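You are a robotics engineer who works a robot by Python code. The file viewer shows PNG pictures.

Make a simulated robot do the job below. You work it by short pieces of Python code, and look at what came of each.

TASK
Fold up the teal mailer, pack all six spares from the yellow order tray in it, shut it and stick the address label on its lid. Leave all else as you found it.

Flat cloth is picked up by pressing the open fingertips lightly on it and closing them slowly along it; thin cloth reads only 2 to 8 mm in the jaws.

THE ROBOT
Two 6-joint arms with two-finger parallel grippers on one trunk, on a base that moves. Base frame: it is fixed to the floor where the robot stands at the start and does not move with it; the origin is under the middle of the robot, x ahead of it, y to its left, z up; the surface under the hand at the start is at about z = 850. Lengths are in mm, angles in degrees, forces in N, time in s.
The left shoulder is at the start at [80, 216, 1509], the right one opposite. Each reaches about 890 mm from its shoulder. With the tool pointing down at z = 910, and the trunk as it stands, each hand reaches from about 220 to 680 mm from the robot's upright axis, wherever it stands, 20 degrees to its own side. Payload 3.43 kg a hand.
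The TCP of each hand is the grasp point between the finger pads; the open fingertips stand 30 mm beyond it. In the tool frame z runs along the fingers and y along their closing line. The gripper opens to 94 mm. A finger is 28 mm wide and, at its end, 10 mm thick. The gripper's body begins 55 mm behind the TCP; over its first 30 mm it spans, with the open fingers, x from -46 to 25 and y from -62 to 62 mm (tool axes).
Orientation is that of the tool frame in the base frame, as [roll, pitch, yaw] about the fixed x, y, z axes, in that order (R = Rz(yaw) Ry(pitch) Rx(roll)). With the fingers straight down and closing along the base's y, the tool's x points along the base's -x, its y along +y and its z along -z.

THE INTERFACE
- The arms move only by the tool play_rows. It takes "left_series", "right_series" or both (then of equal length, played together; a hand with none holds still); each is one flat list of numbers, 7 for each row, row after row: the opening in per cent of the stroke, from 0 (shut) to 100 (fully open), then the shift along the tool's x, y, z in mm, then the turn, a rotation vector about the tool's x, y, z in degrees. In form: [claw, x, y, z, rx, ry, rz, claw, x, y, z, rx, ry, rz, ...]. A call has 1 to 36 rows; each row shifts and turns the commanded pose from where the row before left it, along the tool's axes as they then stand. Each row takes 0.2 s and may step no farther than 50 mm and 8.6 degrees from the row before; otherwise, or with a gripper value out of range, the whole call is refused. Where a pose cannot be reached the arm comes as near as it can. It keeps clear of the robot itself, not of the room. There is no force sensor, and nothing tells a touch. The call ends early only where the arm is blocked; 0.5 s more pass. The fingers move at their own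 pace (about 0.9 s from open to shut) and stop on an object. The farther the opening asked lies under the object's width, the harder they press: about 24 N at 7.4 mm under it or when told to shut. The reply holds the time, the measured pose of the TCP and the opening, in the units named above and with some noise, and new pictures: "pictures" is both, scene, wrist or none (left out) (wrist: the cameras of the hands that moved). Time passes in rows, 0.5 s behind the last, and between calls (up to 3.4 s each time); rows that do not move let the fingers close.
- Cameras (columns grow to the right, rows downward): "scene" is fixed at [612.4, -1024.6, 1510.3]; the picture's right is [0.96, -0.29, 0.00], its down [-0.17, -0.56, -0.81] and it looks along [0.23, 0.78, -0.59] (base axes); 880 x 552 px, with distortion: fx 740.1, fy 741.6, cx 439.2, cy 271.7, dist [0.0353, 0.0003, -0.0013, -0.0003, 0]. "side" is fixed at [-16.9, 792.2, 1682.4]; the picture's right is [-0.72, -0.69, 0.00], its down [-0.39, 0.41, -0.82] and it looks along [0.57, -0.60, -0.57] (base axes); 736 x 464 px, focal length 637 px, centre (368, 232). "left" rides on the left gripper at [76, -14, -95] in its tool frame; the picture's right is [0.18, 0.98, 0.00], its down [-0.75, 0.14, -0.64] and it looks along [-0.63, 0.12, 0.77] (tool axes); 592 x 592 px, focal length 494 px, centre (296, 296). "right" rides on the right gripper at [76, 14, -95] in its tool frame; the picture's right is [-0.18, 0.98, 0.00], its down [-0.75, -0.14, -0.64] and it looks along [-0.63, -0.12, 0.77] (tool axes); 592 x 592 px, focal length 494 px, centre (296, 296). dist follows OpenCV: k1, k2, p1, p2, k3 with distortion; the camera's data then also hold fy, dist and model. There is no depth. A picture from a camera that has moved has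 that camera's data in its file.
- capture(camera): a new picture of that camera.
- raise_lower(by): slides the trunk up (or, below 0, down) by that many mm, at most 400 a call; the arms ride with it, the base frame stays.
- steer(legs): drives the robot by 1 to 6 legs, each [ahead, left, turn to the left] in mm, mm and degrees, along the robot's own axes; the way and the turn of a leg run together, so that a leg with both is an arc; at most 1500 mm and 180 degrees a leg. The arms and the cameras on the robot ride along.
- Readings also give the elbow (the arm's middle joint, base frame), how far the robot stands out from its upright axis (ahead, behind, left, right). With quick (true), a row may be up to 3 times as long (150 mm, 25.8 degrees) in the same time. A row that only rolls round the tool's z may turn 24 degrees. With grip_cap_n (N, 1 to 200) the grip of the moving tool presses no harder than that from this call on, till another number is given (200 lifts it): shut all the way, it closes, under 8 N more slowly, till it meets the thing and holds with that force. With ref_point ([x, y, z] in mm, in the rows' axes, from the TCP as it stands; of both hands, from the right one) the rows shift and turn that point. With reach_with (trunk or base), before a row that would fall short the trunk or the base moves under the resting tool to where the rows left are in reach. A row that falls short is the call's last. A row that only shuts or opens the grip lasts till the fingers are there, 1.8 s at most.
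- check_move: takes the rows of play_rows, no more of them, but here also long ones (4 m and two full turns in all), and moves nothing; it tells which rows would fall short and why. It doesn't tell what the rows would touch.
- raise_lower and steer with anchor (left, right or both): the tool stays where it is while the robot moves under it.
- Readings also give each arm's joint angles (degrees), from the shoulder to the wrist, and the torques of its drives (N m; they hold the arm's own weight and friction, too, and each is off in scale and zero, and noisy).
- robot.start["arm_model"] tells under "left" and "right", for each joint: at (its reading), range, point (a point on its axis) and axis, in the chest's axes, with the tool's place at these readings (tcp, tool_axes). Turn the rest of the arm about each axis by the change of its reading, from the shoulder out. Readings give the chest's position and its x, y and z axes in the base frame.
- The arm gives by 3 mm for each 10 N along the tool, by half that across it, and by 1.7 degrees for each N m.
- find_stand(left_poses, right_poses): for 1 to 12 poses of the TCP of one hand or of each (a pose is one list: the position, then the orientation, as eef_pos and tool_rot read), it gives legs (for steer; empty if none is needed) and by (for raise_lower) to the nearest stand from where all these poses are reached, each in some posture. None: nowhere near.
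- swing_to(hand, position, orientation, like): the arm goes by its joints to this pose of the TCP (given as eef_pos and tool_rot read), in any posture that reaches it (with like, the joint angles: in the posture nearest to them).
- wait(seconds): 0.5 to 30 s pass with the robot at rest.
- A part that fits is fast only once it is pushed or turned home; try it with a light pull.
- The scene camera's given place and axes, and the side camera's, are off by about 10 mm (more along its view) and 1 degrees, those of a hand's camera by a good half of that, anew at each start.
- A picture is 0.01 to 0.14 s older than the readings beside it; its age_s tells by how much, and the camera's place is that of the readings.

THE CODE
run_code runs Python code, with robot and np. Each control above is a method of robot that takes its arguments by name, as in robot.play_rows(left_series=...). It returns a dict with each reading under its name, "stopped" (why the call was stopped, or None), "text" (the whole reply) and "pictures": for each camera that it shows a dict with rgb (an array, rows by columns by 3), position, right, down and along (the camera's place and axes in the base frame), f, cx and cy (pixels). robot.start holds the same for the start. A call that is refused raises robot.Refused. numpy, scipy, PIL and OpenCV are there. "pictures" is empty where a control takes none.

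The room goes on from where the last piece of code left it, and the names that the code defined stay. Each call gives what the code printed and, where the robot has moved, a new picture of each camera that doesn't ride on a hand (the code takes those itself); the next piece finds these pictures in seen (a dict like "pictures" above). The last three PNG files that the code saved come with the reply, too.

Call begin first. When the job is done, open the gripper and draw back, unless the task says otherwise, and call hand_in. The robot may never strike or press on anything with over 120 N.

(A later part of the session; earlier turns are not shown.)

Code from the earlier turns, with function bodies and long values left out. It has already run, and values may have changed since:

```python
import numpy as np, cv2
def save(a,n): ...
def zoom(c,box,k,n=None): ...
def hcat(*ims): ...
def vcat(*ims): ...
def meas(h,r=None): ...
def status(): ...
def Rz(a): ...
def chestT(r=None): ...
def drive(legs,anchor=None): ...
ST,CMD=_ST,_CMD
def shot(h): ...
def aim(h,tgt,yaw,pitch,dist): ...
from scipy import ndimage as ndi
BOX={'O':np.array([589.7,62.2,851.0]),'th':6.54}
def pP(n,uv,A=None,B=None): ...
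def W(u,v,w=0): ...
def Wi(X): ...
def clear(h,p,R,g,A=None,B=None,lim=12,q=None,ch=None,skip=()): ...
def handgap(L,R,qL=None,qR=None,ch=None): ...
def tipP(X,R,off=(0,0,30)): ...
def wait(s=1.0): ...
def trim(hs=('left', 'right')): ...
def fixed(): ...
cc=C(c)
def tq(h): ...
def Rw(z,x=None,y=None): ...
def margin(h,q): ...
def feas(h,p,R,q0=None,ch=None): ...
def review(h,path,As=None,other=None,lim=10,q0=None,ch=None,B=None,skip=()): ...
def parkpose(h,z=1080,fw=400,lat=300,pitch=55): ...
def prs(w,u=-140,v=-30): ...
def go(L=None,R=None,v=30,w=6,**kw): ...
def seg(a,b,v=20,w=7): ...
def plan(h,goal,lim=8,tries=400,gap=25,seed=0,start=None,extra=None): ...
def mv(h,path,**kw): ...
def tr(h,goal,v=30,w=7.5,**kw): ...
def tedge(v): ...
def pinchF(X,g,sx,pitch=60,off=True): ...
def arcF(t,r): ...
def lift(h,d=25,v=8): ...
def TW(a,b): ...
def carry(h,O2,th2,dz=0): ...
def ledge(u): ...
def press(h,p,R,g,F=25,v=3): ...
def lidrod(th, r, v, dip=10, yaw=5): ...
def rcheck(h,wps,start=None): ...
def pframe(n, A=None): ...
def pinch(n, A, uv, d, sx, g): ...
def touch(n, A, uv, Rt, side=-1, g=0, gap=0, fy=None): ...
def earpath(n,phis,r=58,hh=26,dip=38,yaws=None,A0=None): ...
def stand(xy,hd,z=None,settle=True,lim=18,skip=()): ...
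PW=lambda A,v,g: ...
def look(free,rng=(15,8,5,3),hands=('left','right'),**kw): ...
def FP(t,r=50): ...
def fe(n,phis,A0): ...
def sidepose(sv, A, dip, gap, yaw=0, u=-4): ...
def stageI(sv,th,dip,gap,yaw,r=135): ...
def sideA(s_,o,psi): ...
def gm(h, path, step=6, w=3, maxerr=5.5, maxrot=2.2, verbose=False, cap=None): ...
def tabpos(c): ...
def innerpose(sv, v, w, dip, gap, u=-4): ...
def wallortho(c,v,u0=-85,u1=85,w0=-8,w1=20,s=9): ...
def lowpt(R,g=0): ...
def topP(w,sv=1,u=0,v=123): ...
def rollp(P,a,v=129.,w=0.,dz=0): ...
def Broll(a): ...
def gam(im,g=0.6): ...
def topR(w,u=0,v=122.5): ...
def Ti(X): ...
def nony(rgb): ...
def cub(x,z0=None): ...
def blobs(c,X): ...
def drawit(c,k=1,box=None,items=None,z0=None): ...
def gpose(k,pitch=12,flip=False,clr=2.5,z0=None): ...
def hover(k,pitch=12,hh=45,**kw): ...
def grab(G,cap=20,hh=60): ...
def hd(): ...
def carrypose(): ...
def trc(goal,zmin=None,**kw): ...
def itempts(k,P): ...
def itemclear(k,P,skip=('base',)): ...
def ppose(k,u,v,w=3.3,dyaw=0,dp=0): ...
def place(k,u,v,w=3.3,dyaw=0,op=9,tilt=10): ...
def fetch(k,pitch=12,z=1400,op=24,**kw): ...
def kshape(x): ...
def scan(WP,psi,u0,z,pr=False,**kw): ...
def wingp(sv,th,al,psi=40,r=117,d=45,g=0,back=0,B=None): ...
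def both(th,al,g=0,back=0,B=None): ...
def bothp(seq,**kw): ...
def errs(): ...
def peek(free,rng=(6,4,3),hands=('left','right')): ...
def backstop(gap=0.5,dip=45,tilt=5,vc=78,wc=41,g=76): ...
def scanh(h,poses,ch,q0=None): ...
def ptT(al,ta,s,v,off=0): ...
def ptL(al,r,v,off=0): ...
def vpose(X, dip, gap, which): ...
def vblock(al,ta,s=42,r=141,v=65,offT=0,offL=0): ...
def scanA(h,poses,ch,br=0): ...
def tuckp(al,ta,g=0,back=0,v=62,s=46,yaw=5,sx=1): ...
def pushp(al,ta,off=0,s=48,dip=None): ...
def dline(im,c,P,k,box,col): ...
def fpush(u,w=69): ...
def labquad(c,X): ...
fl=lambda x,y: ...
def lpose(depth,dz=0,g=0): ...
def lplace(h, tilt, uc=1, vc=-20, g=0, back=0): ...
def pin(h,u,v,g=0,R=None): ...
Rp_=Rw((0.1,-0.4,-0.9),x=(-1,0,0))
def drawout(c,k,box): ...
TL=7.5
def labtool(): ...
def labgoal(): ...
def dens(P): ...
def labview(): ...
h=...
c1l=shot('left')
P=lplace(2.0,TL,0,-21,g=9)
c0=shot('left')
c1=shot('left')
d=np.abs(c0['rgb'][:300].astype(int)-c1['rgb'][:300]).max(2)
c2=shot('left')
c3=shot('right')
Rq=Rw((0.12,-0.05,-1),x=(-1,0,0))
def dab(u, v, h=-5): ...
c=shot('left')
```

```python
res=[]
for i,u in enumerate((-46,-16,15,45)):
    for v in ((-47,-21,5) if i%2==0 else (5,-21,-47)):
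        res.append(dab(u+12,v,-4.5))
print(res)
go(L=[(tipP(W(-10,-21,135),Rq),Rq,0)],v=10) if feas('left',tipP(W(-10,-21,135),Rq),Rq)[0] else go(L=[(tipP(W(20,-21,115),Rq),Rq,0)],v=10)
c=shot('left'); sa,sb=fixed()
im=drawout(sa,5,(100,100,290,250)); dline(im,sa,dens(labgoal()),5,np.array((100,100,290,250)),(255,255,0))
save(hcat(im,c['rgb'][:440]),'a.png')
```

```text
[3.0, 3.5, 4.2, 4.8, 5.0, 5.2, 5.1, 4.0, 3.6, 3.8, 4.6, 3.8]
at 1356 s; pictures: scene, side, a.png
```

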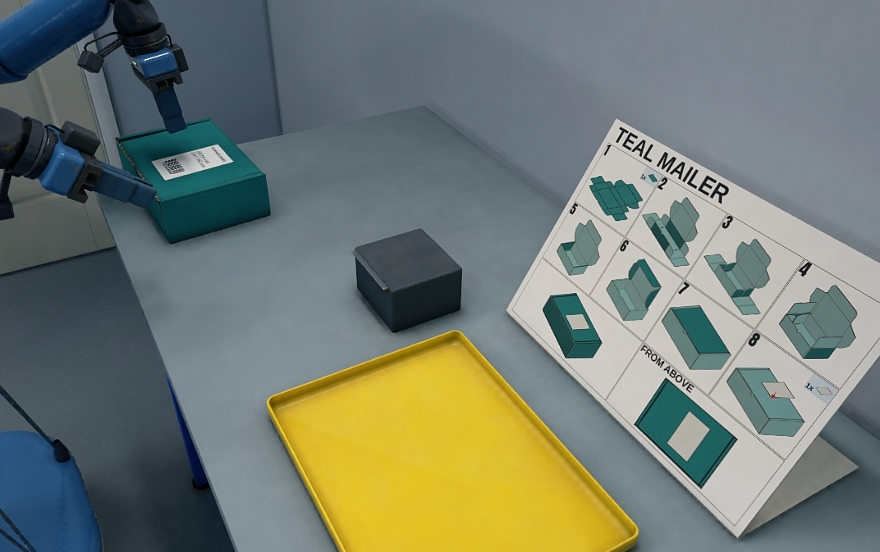

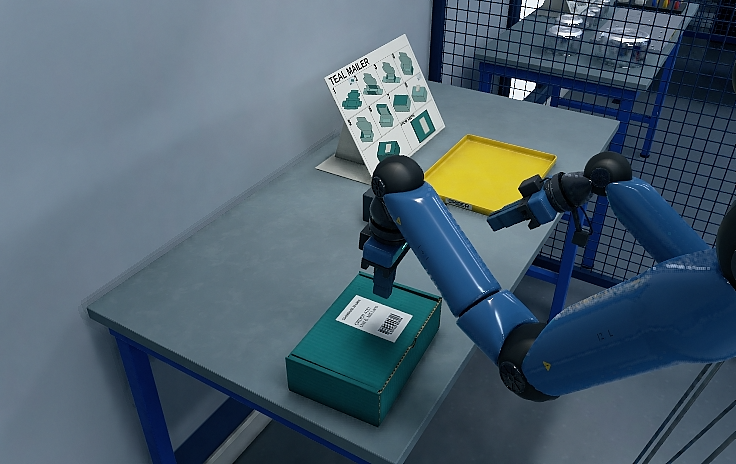

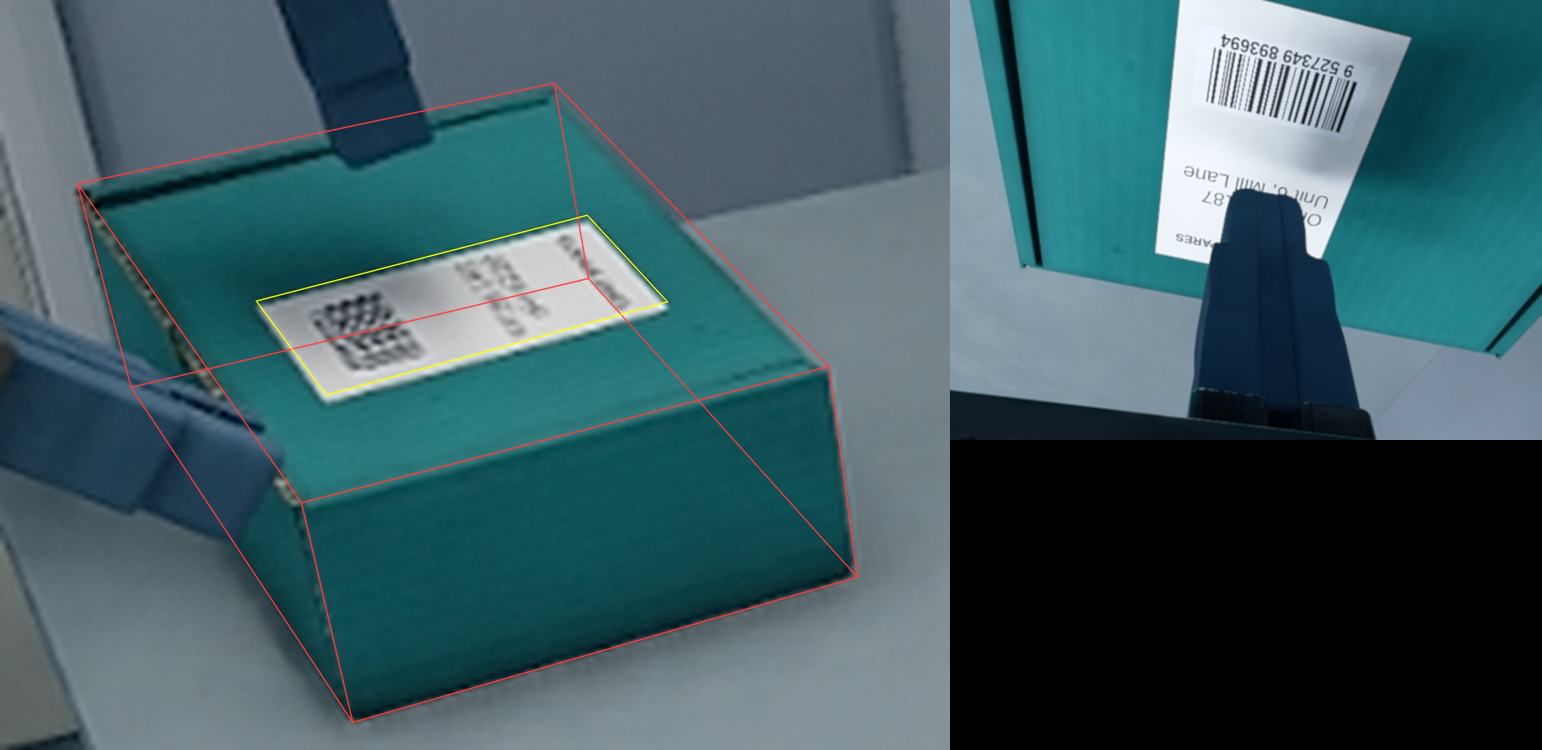

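```python
pv,Rv_=aim('left',W(0,-21,80),BOX['th']-25,22,270); print(feas('left',pv,Rv_))
tr('left',(pv,Rv_,100),lim=12); go(L=[(None,None)]*3); ca=shot('left')
def tp(h,v): return vpose(pP('lid',(161+82.4+42,v,-1.5-h)),62,80,1)
print(clear('right',*tp(0,-40),lim=10),handgap(CMD['left'],tp(0,-40)))
tr('right',tp(15,-40),lim=8); go(R=[(None,None)]*3); go(R=[tp(4,-40)],v=3); e0=(meas('right')[0]-CMD['right'][0])
for h in (1,0,-1,-2,-3):
    go(R=[tp(h,-40)],v=1); e=(meas('right')[0]-CMD['right'][0]); print(h,e)
    if e[2]>1.3 and h<=-1: break
cb=shot('left')
go(R=[tp(h,-34)],v=1.5); errs(); cc=shot('left')
go(R=[tp(20,-34)],v=4); tr('right',parkpose('right',1040,420,280,50)[:2]+(100,),lim=12); cd=shot('left')
save(vcat(hcat(ca['rgb'][:440],cb['rgb'][:440]),hcat(cc['rgb'][:440],cd['rgb'][:440])),'a.png')
```

```text
(True, array([ -29.5,   14.5,    0. ,  119. ,   -1.6, -111.5,    3.2]))
{'f-/lid': 1.5} 0.7
Traceback (most recent call last):
  File "code181", line 5, in <module>
    tr('right',tp(15,-40),lim=8); go(R=[(None,None)]*3); go(R=[tp(4,-40)],v=3); e0=(meas('right')[0]-CMD['right'][0])
    ~~^^^^^^^^^^^^^^^^^^^^^^^^^^
Stop: no plan: gap 0.8
at 1358 s; pictures: scene, side
```

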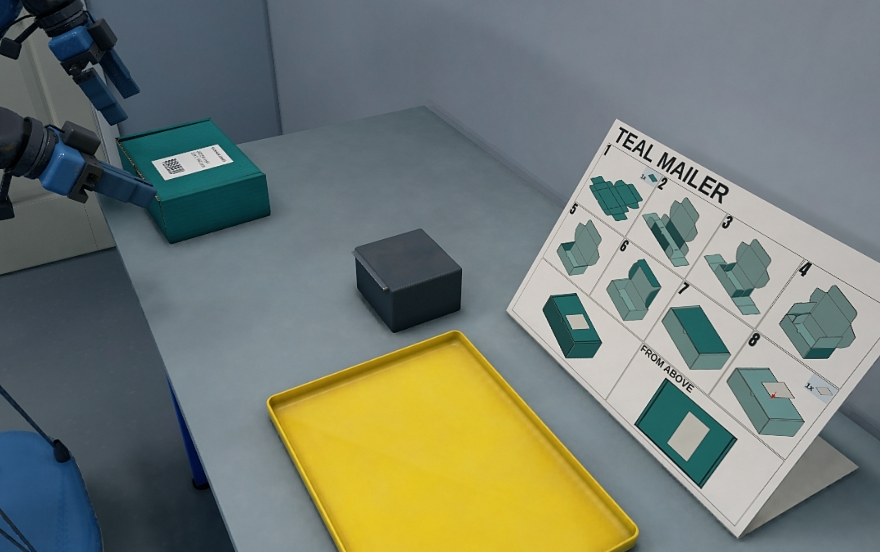

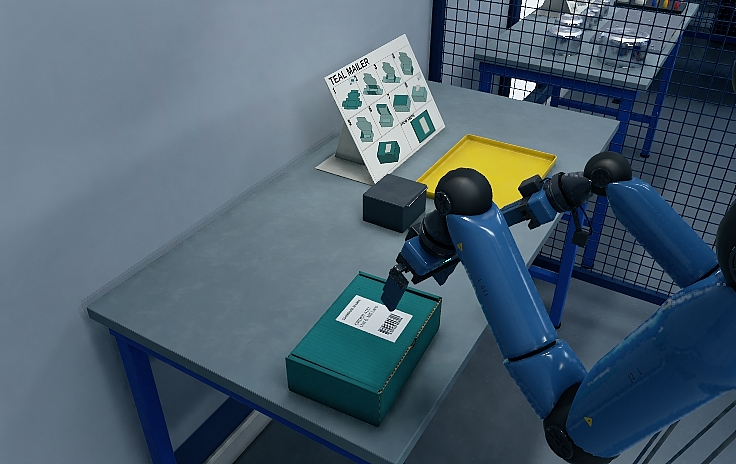

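```python
pv,Rv_=aim('left',W(5,-10,80),BOX['th']-75,38,290); print(feas('left',pv,Rv_),handgap((pv,Rv_,100),tp(0,-40)))
tr('left',(pv,Rv_,100),lim=12); go(L=[(None,None)]*3); ca=shot('left')
tr('right',tp(15,-40),lim=8); go(R=[(None,None)]*3); go(R=[tp(4,-40)],v=3)
for h in (1,0,-1,-2,-3):
    go(R=[tp(h,-40)],v=1); e=(meas('right')[0]-CMD['right'][0]); print(h,e)
    if e[2]>1.3 and h<=-1: break
cb=shot('left')
go(R=[tp(h,-34)],v=1.5); errs(); cc=shot('left')
go(R=[tp(20,-34)],v=4); tr('right',parkpose('right',1040,420,280,50)[:2]+(100,),lim=12); cd=shot('left')
save(vcat(hcat(ca['rgb'][:440],cb['rgb'][:440]),hcat(cc['rgb'][:440],cd['rgb'][:440])),'a.png')
```

```text
(True, array([   2. ,   14.3,    0. ,  109.1,   39.4, -108.8,  -59.4])) 69.8
1 [1.9 0.6 0.5]
0 [1.9 0.7 1.1]
-1 [ 1.  -0.9  1.6]
left err [-3.4 -2.8  3.6] rot [-0.2  0.   0. ] w 94.4
right err [ 0.4 -1.   1.4] rot [ 0.1 -0.4 -0.1] w 80.0
at 1372 s; pictures: scene, side, a.png
```

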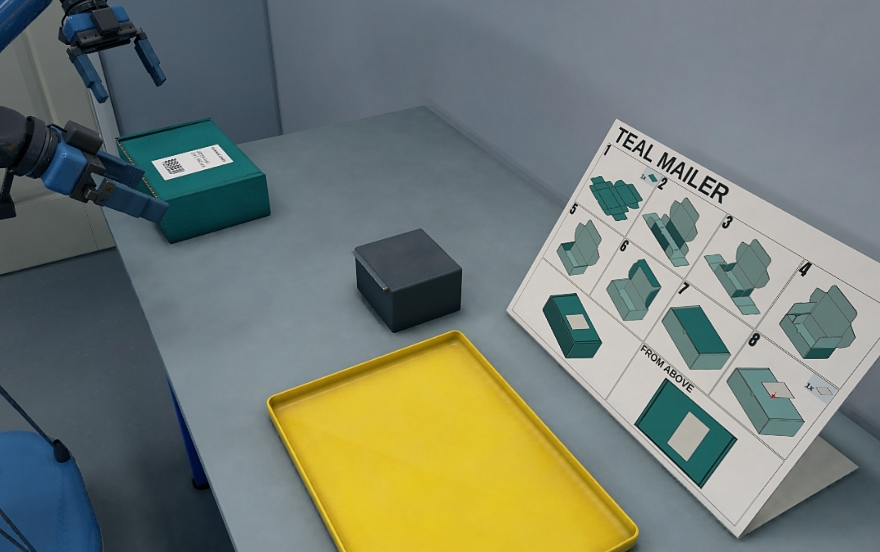

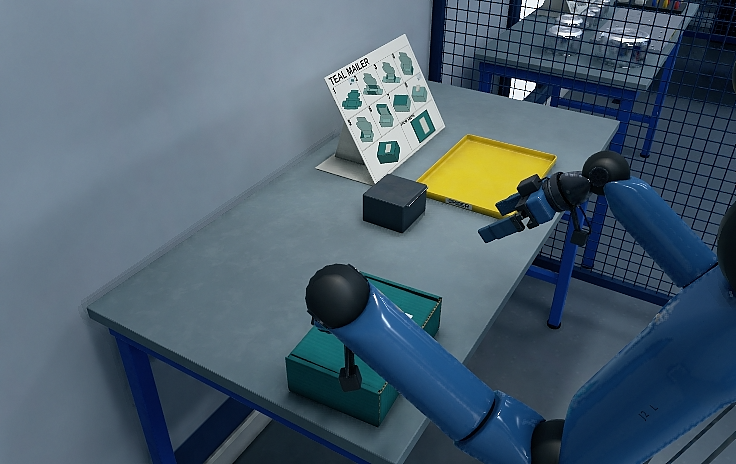

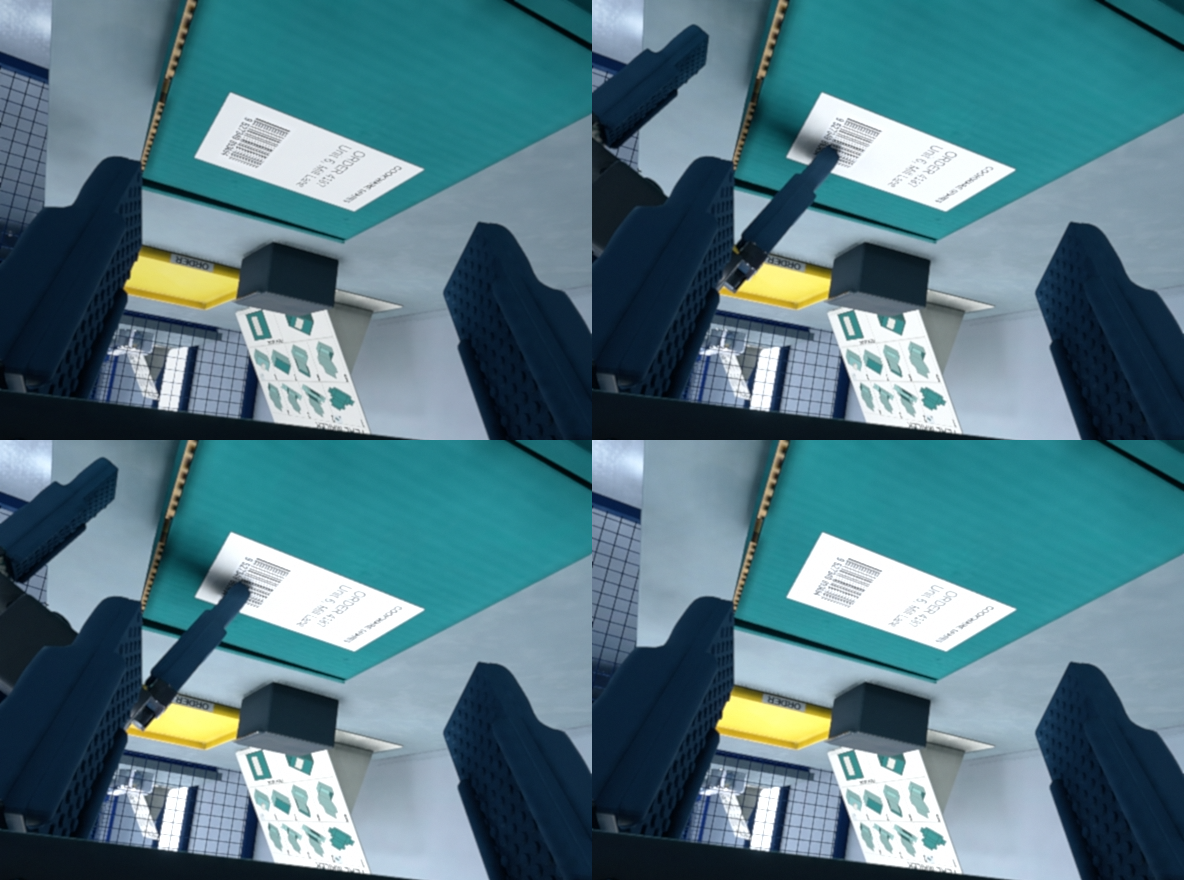

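```python
tr('right',tp(15,-10),lim=8,gap=20); go(R=[(None,None)]*3); go(R=[tp(4,-10)],v=3); e0=meas('right')[0]-CMD['right'][0]
go(R=[tp(-2.8,-10)],v=1); e1=meas('right')[0]-CMD['right'][0]
go(R=[tp(-2.8,-17)],v=1.5); e2=meas('right')[0]-CMD['right'][0]; print(e0,e1,e2)
go(R=[tp(20,-17)],v=3); tr('right',parkpose('right',1040,420,280,50)[:2]+(100,),lim=12,gap=20); ce=shot('left')
def corners(c):
    g=cv2.cvtColor(np.ascontiguousarray(c['rgb']),cv2.COLOR_RGB2GRAY); m=(c['rgb'][:230,170:450,0]>150); lab,n=ndi.label(ndi.binary_fill_holes(m)); l=lab[150,310-170]; yy,xx=np.nonzero(lab==l)
    return np.round([xx.mean()+170,yy.mean()],2),len(xx)
print([corners(x) for x in (ca,cd,ce)])
save(hcat(cd['rgb'][:300],ce['rgb'][:300],np.clip(np.abs(cd['rgb'][:300].astype(int)-ce['rgb'][:300])*3,0,255).astype(np.uint8)),'a.png')
```

```text
[ 1.8  0.5 -0.1] [0.8 0.7 1.6] [-0.7  1.2  1.6]
[(array([299.4, 155.3]), 12999), (array([299.5, 155.3]), 13127), (array([298.2, 155.8]), 13062)]
at 1385 s; pictures: scene, side, a.png
```

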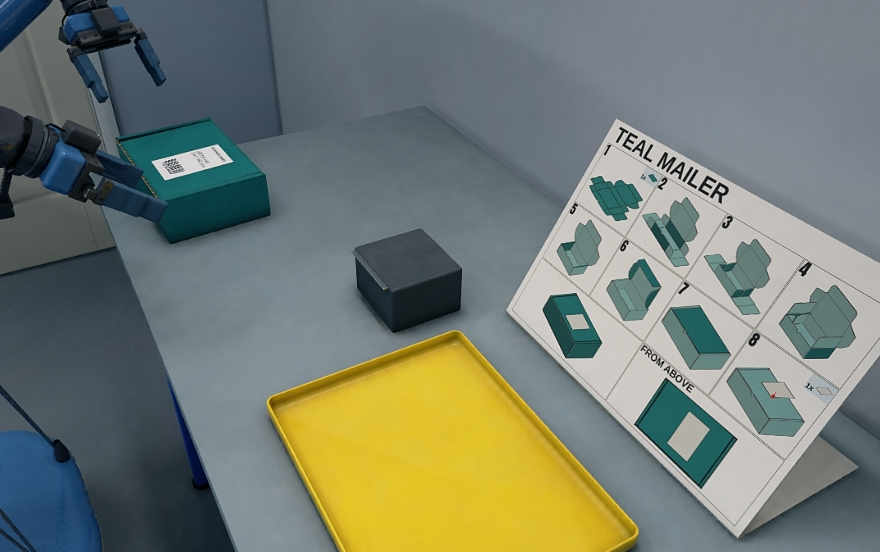

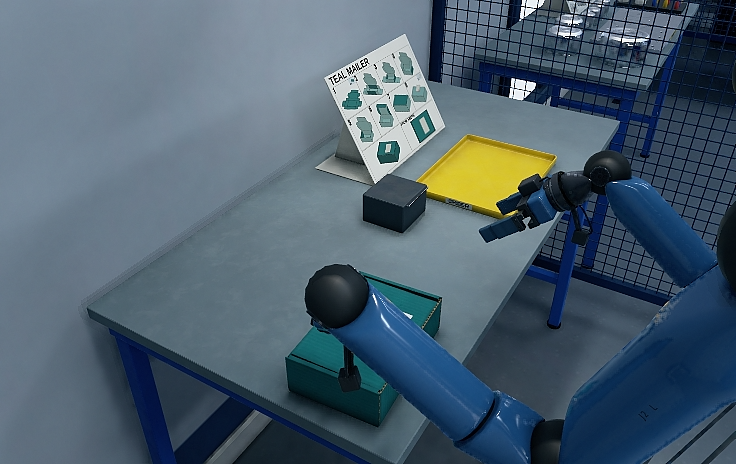

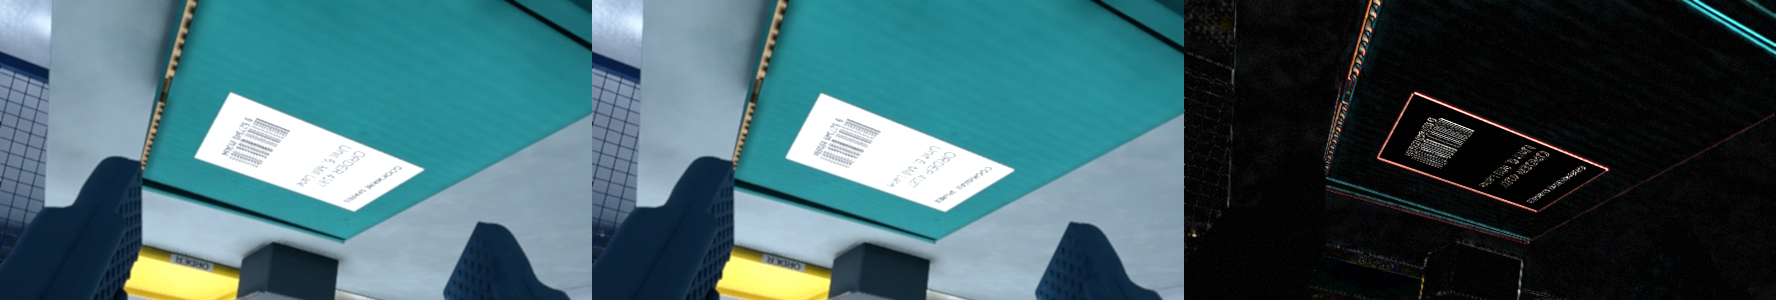

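```python
print(Wi(np.array([589.7,62.2,850])))
Rs=Rw((0,-0.7,-0.714),x=(0,0.714,-0.7))
def ps(v,w=30,u=0): return (tipP(W(u,v,w),Rs,(-14,0,30)),Rs,100)
print(scanA('left',[ps(160,110),ps(145),ps(0),ps(20,120)],chestT())[:2],clear('left',*ps(130),lim=25),handgap(ps(0),CMD['right']))
tr('left',ps(146),lim=8); go(L=[(None,None)]*2); trim(['left'])
print(rcheck('left',[ps(128),ps(-3),ps(15,40),ps(30,130)]))
ok=gm('left',[ps(131),ps(118)],step=7,maxerr=4,verbose=True)
if ok: go(L=[ps(-3)],v=5); errs(); go(L=[ps(15,34)],v=4); go(L=[ps(35,130)],v=14)
sa,sb=fixed()
BOX['O'][:2]=W(0,-132)[:2]
save(hcat(drawout(sa,3.5,(110,100,340,300)),drawout(sb,3.5,(300,220,500,420))),'a.png')
```

```text
[  -1.4 -133.4    0. ]
(6.7, 86) {'f+/base': 22.5, 'f+/eBL': 5.0, 'f+/oL': 2.2, 'f+/iL': 8.2, 'f+/wL': 11.2, 'f+/table': 10.4, 'f-/base': 22.5, 'f-/eFL': 5.0, 'f-/oL': 2.2, 'f-/iL': 8.2, 'f-/wL': 11.2, 'f-/table': 10.4} 262.0
trim left [-2.  -3.3  2.4] [-0.1  0.  -0.1] sd [0.8 0.4 1. ]
None
0 [ -2.5 168.8  43.9] e [-1.1  0.6  1.1] 0.2 w 94.4
1 [ -1.5 162.6  42.1] e [-1.5  0.6  0.5] 0.2 w 94.4
2 [ -0.5 156.1  41.8] e [-0.5  0.6  0.2] 0.4 w 94.4
3 [ -1.6 150.1  42.2] e [-1.6  1.1  0.6] 0.5 w 94.4
left err [-0.8 -1.3  1.2] rot [-0.3  0.2 -0.2] w 94.4
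right err [ 0.6 -1.2 -0.4] rot [-0.1 -0.1  0.1] w 93.8
at 1404 s; pictures: scene, side, a.png
```

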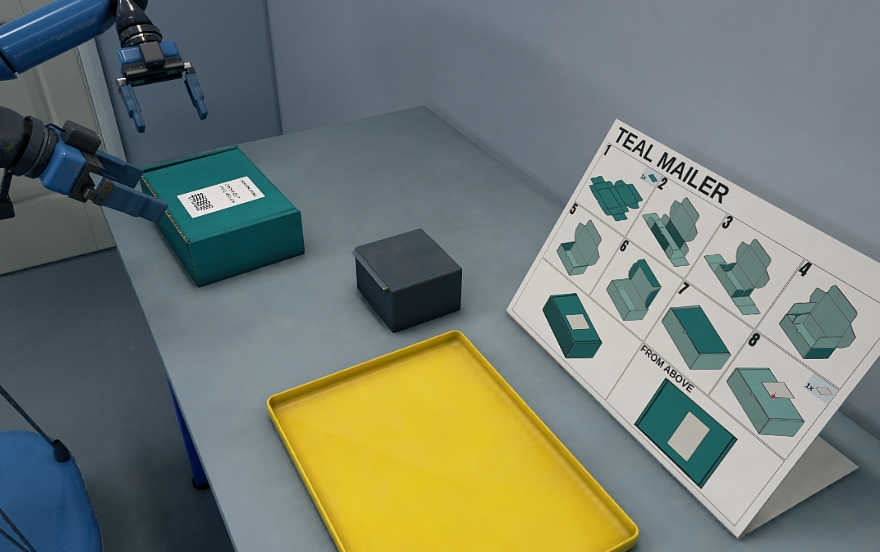

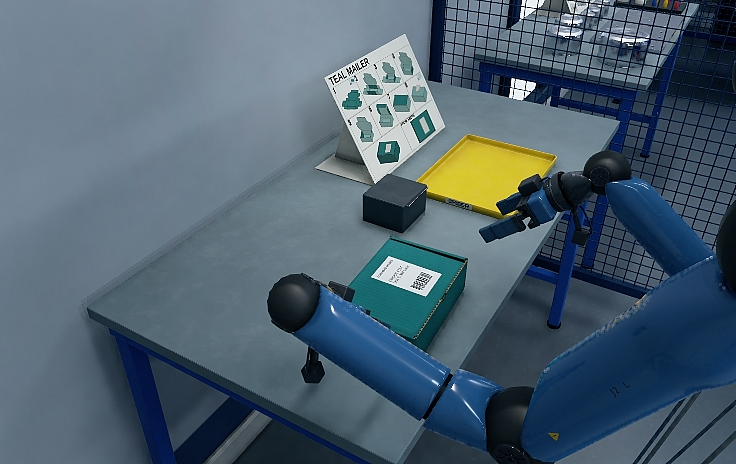

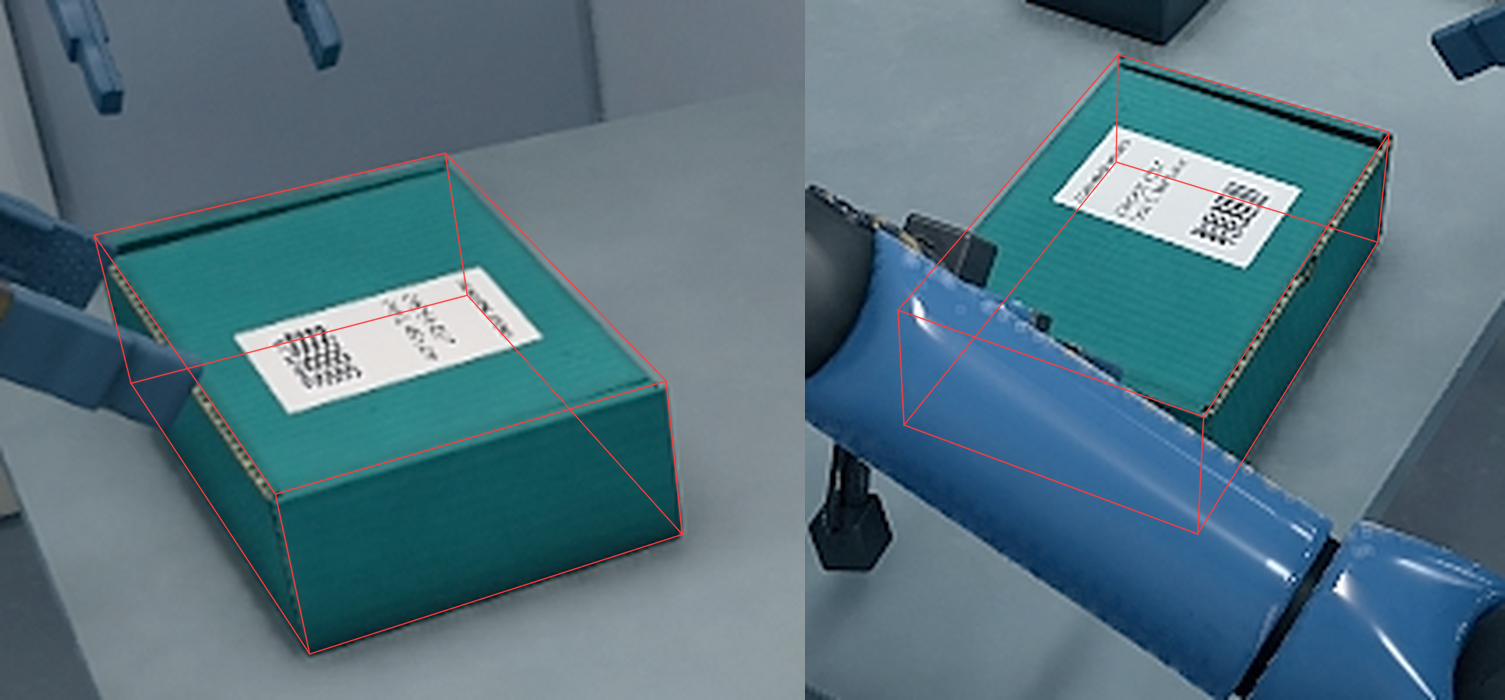

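```python
tr('left',parkpose('left',1050,420,300,50)[:2]+(100,),lim=15)
x,y,h0=ST['r']['robot x, y, heading']; drive([[-70.,0.,0.]])
s1,d1=fixed(); wait(25); s2,d2=fixed()
st0=robot.start['pictures']; print(list(st0))
df=lambda a,b:np.clip(np.abs(a.astype(int)-b.astype(int))*2,0,255).astype(np.uint8)
save(vcat(hcat(zoom(s2,(120,120,330,300),4),zoom(d2,(310,220,490,400),4)),hcat(df(st0['scene']['rgb'],s2['rgb']),zoom(df(s1['rgb'],s2['rgb']),(120,120,330,300),3))),'a.png'); status()
```

```text
['scene', 'right', 'left', 'side']
left p [ 256.2  422.6 1050.7] rpy [-179.8   50.3 -162.9] w 94.4 err [ 3.6  0.1 -0.8] [-0.   0.1  0. ] q [ 24. -20.   0. 142.  19. -76. -21.]
right p [ 422.  -131.1 1040.7] rpy [-179.7   50.  -163. ] w 93.8 err [0.4 0.8 0. ] [-0.1  0.2 -0.2] q [ 20. -22.   0. 142.  16. -72. -18.]
t 1433.8 chest [-59.4, 15.5, 1397.6] base [-60.1, 15.5, 16.8]
at 1434 s; pictures: scene, side, a.png
```

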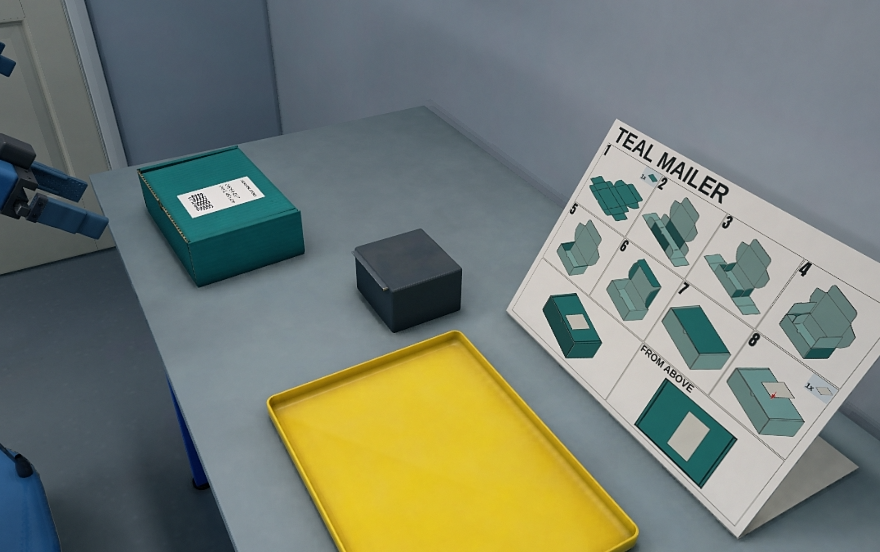

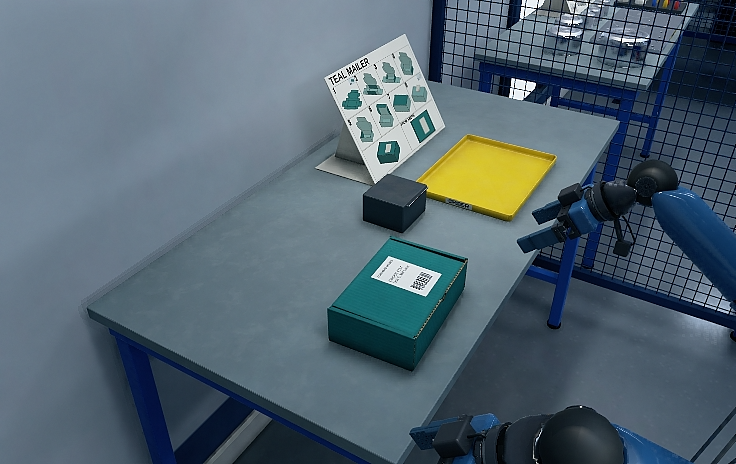

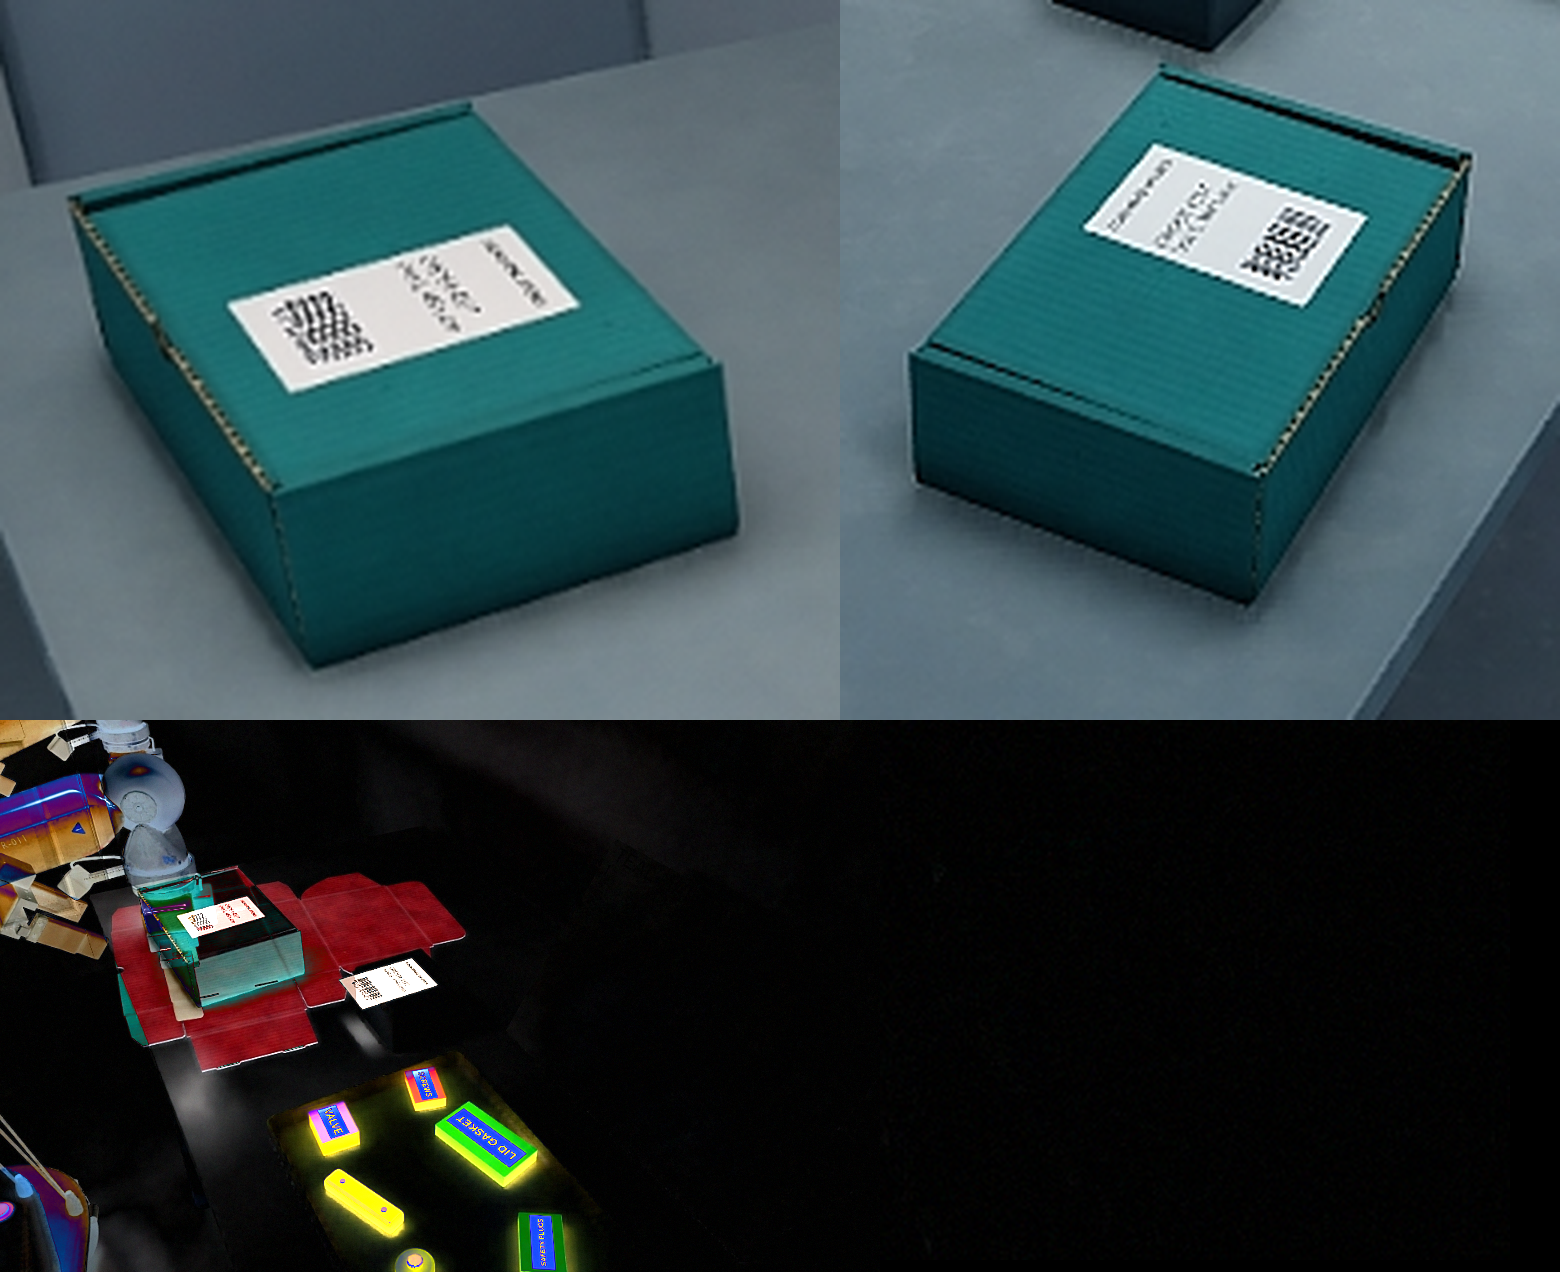

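Request:
hand_in()

```text
Handed in.
```

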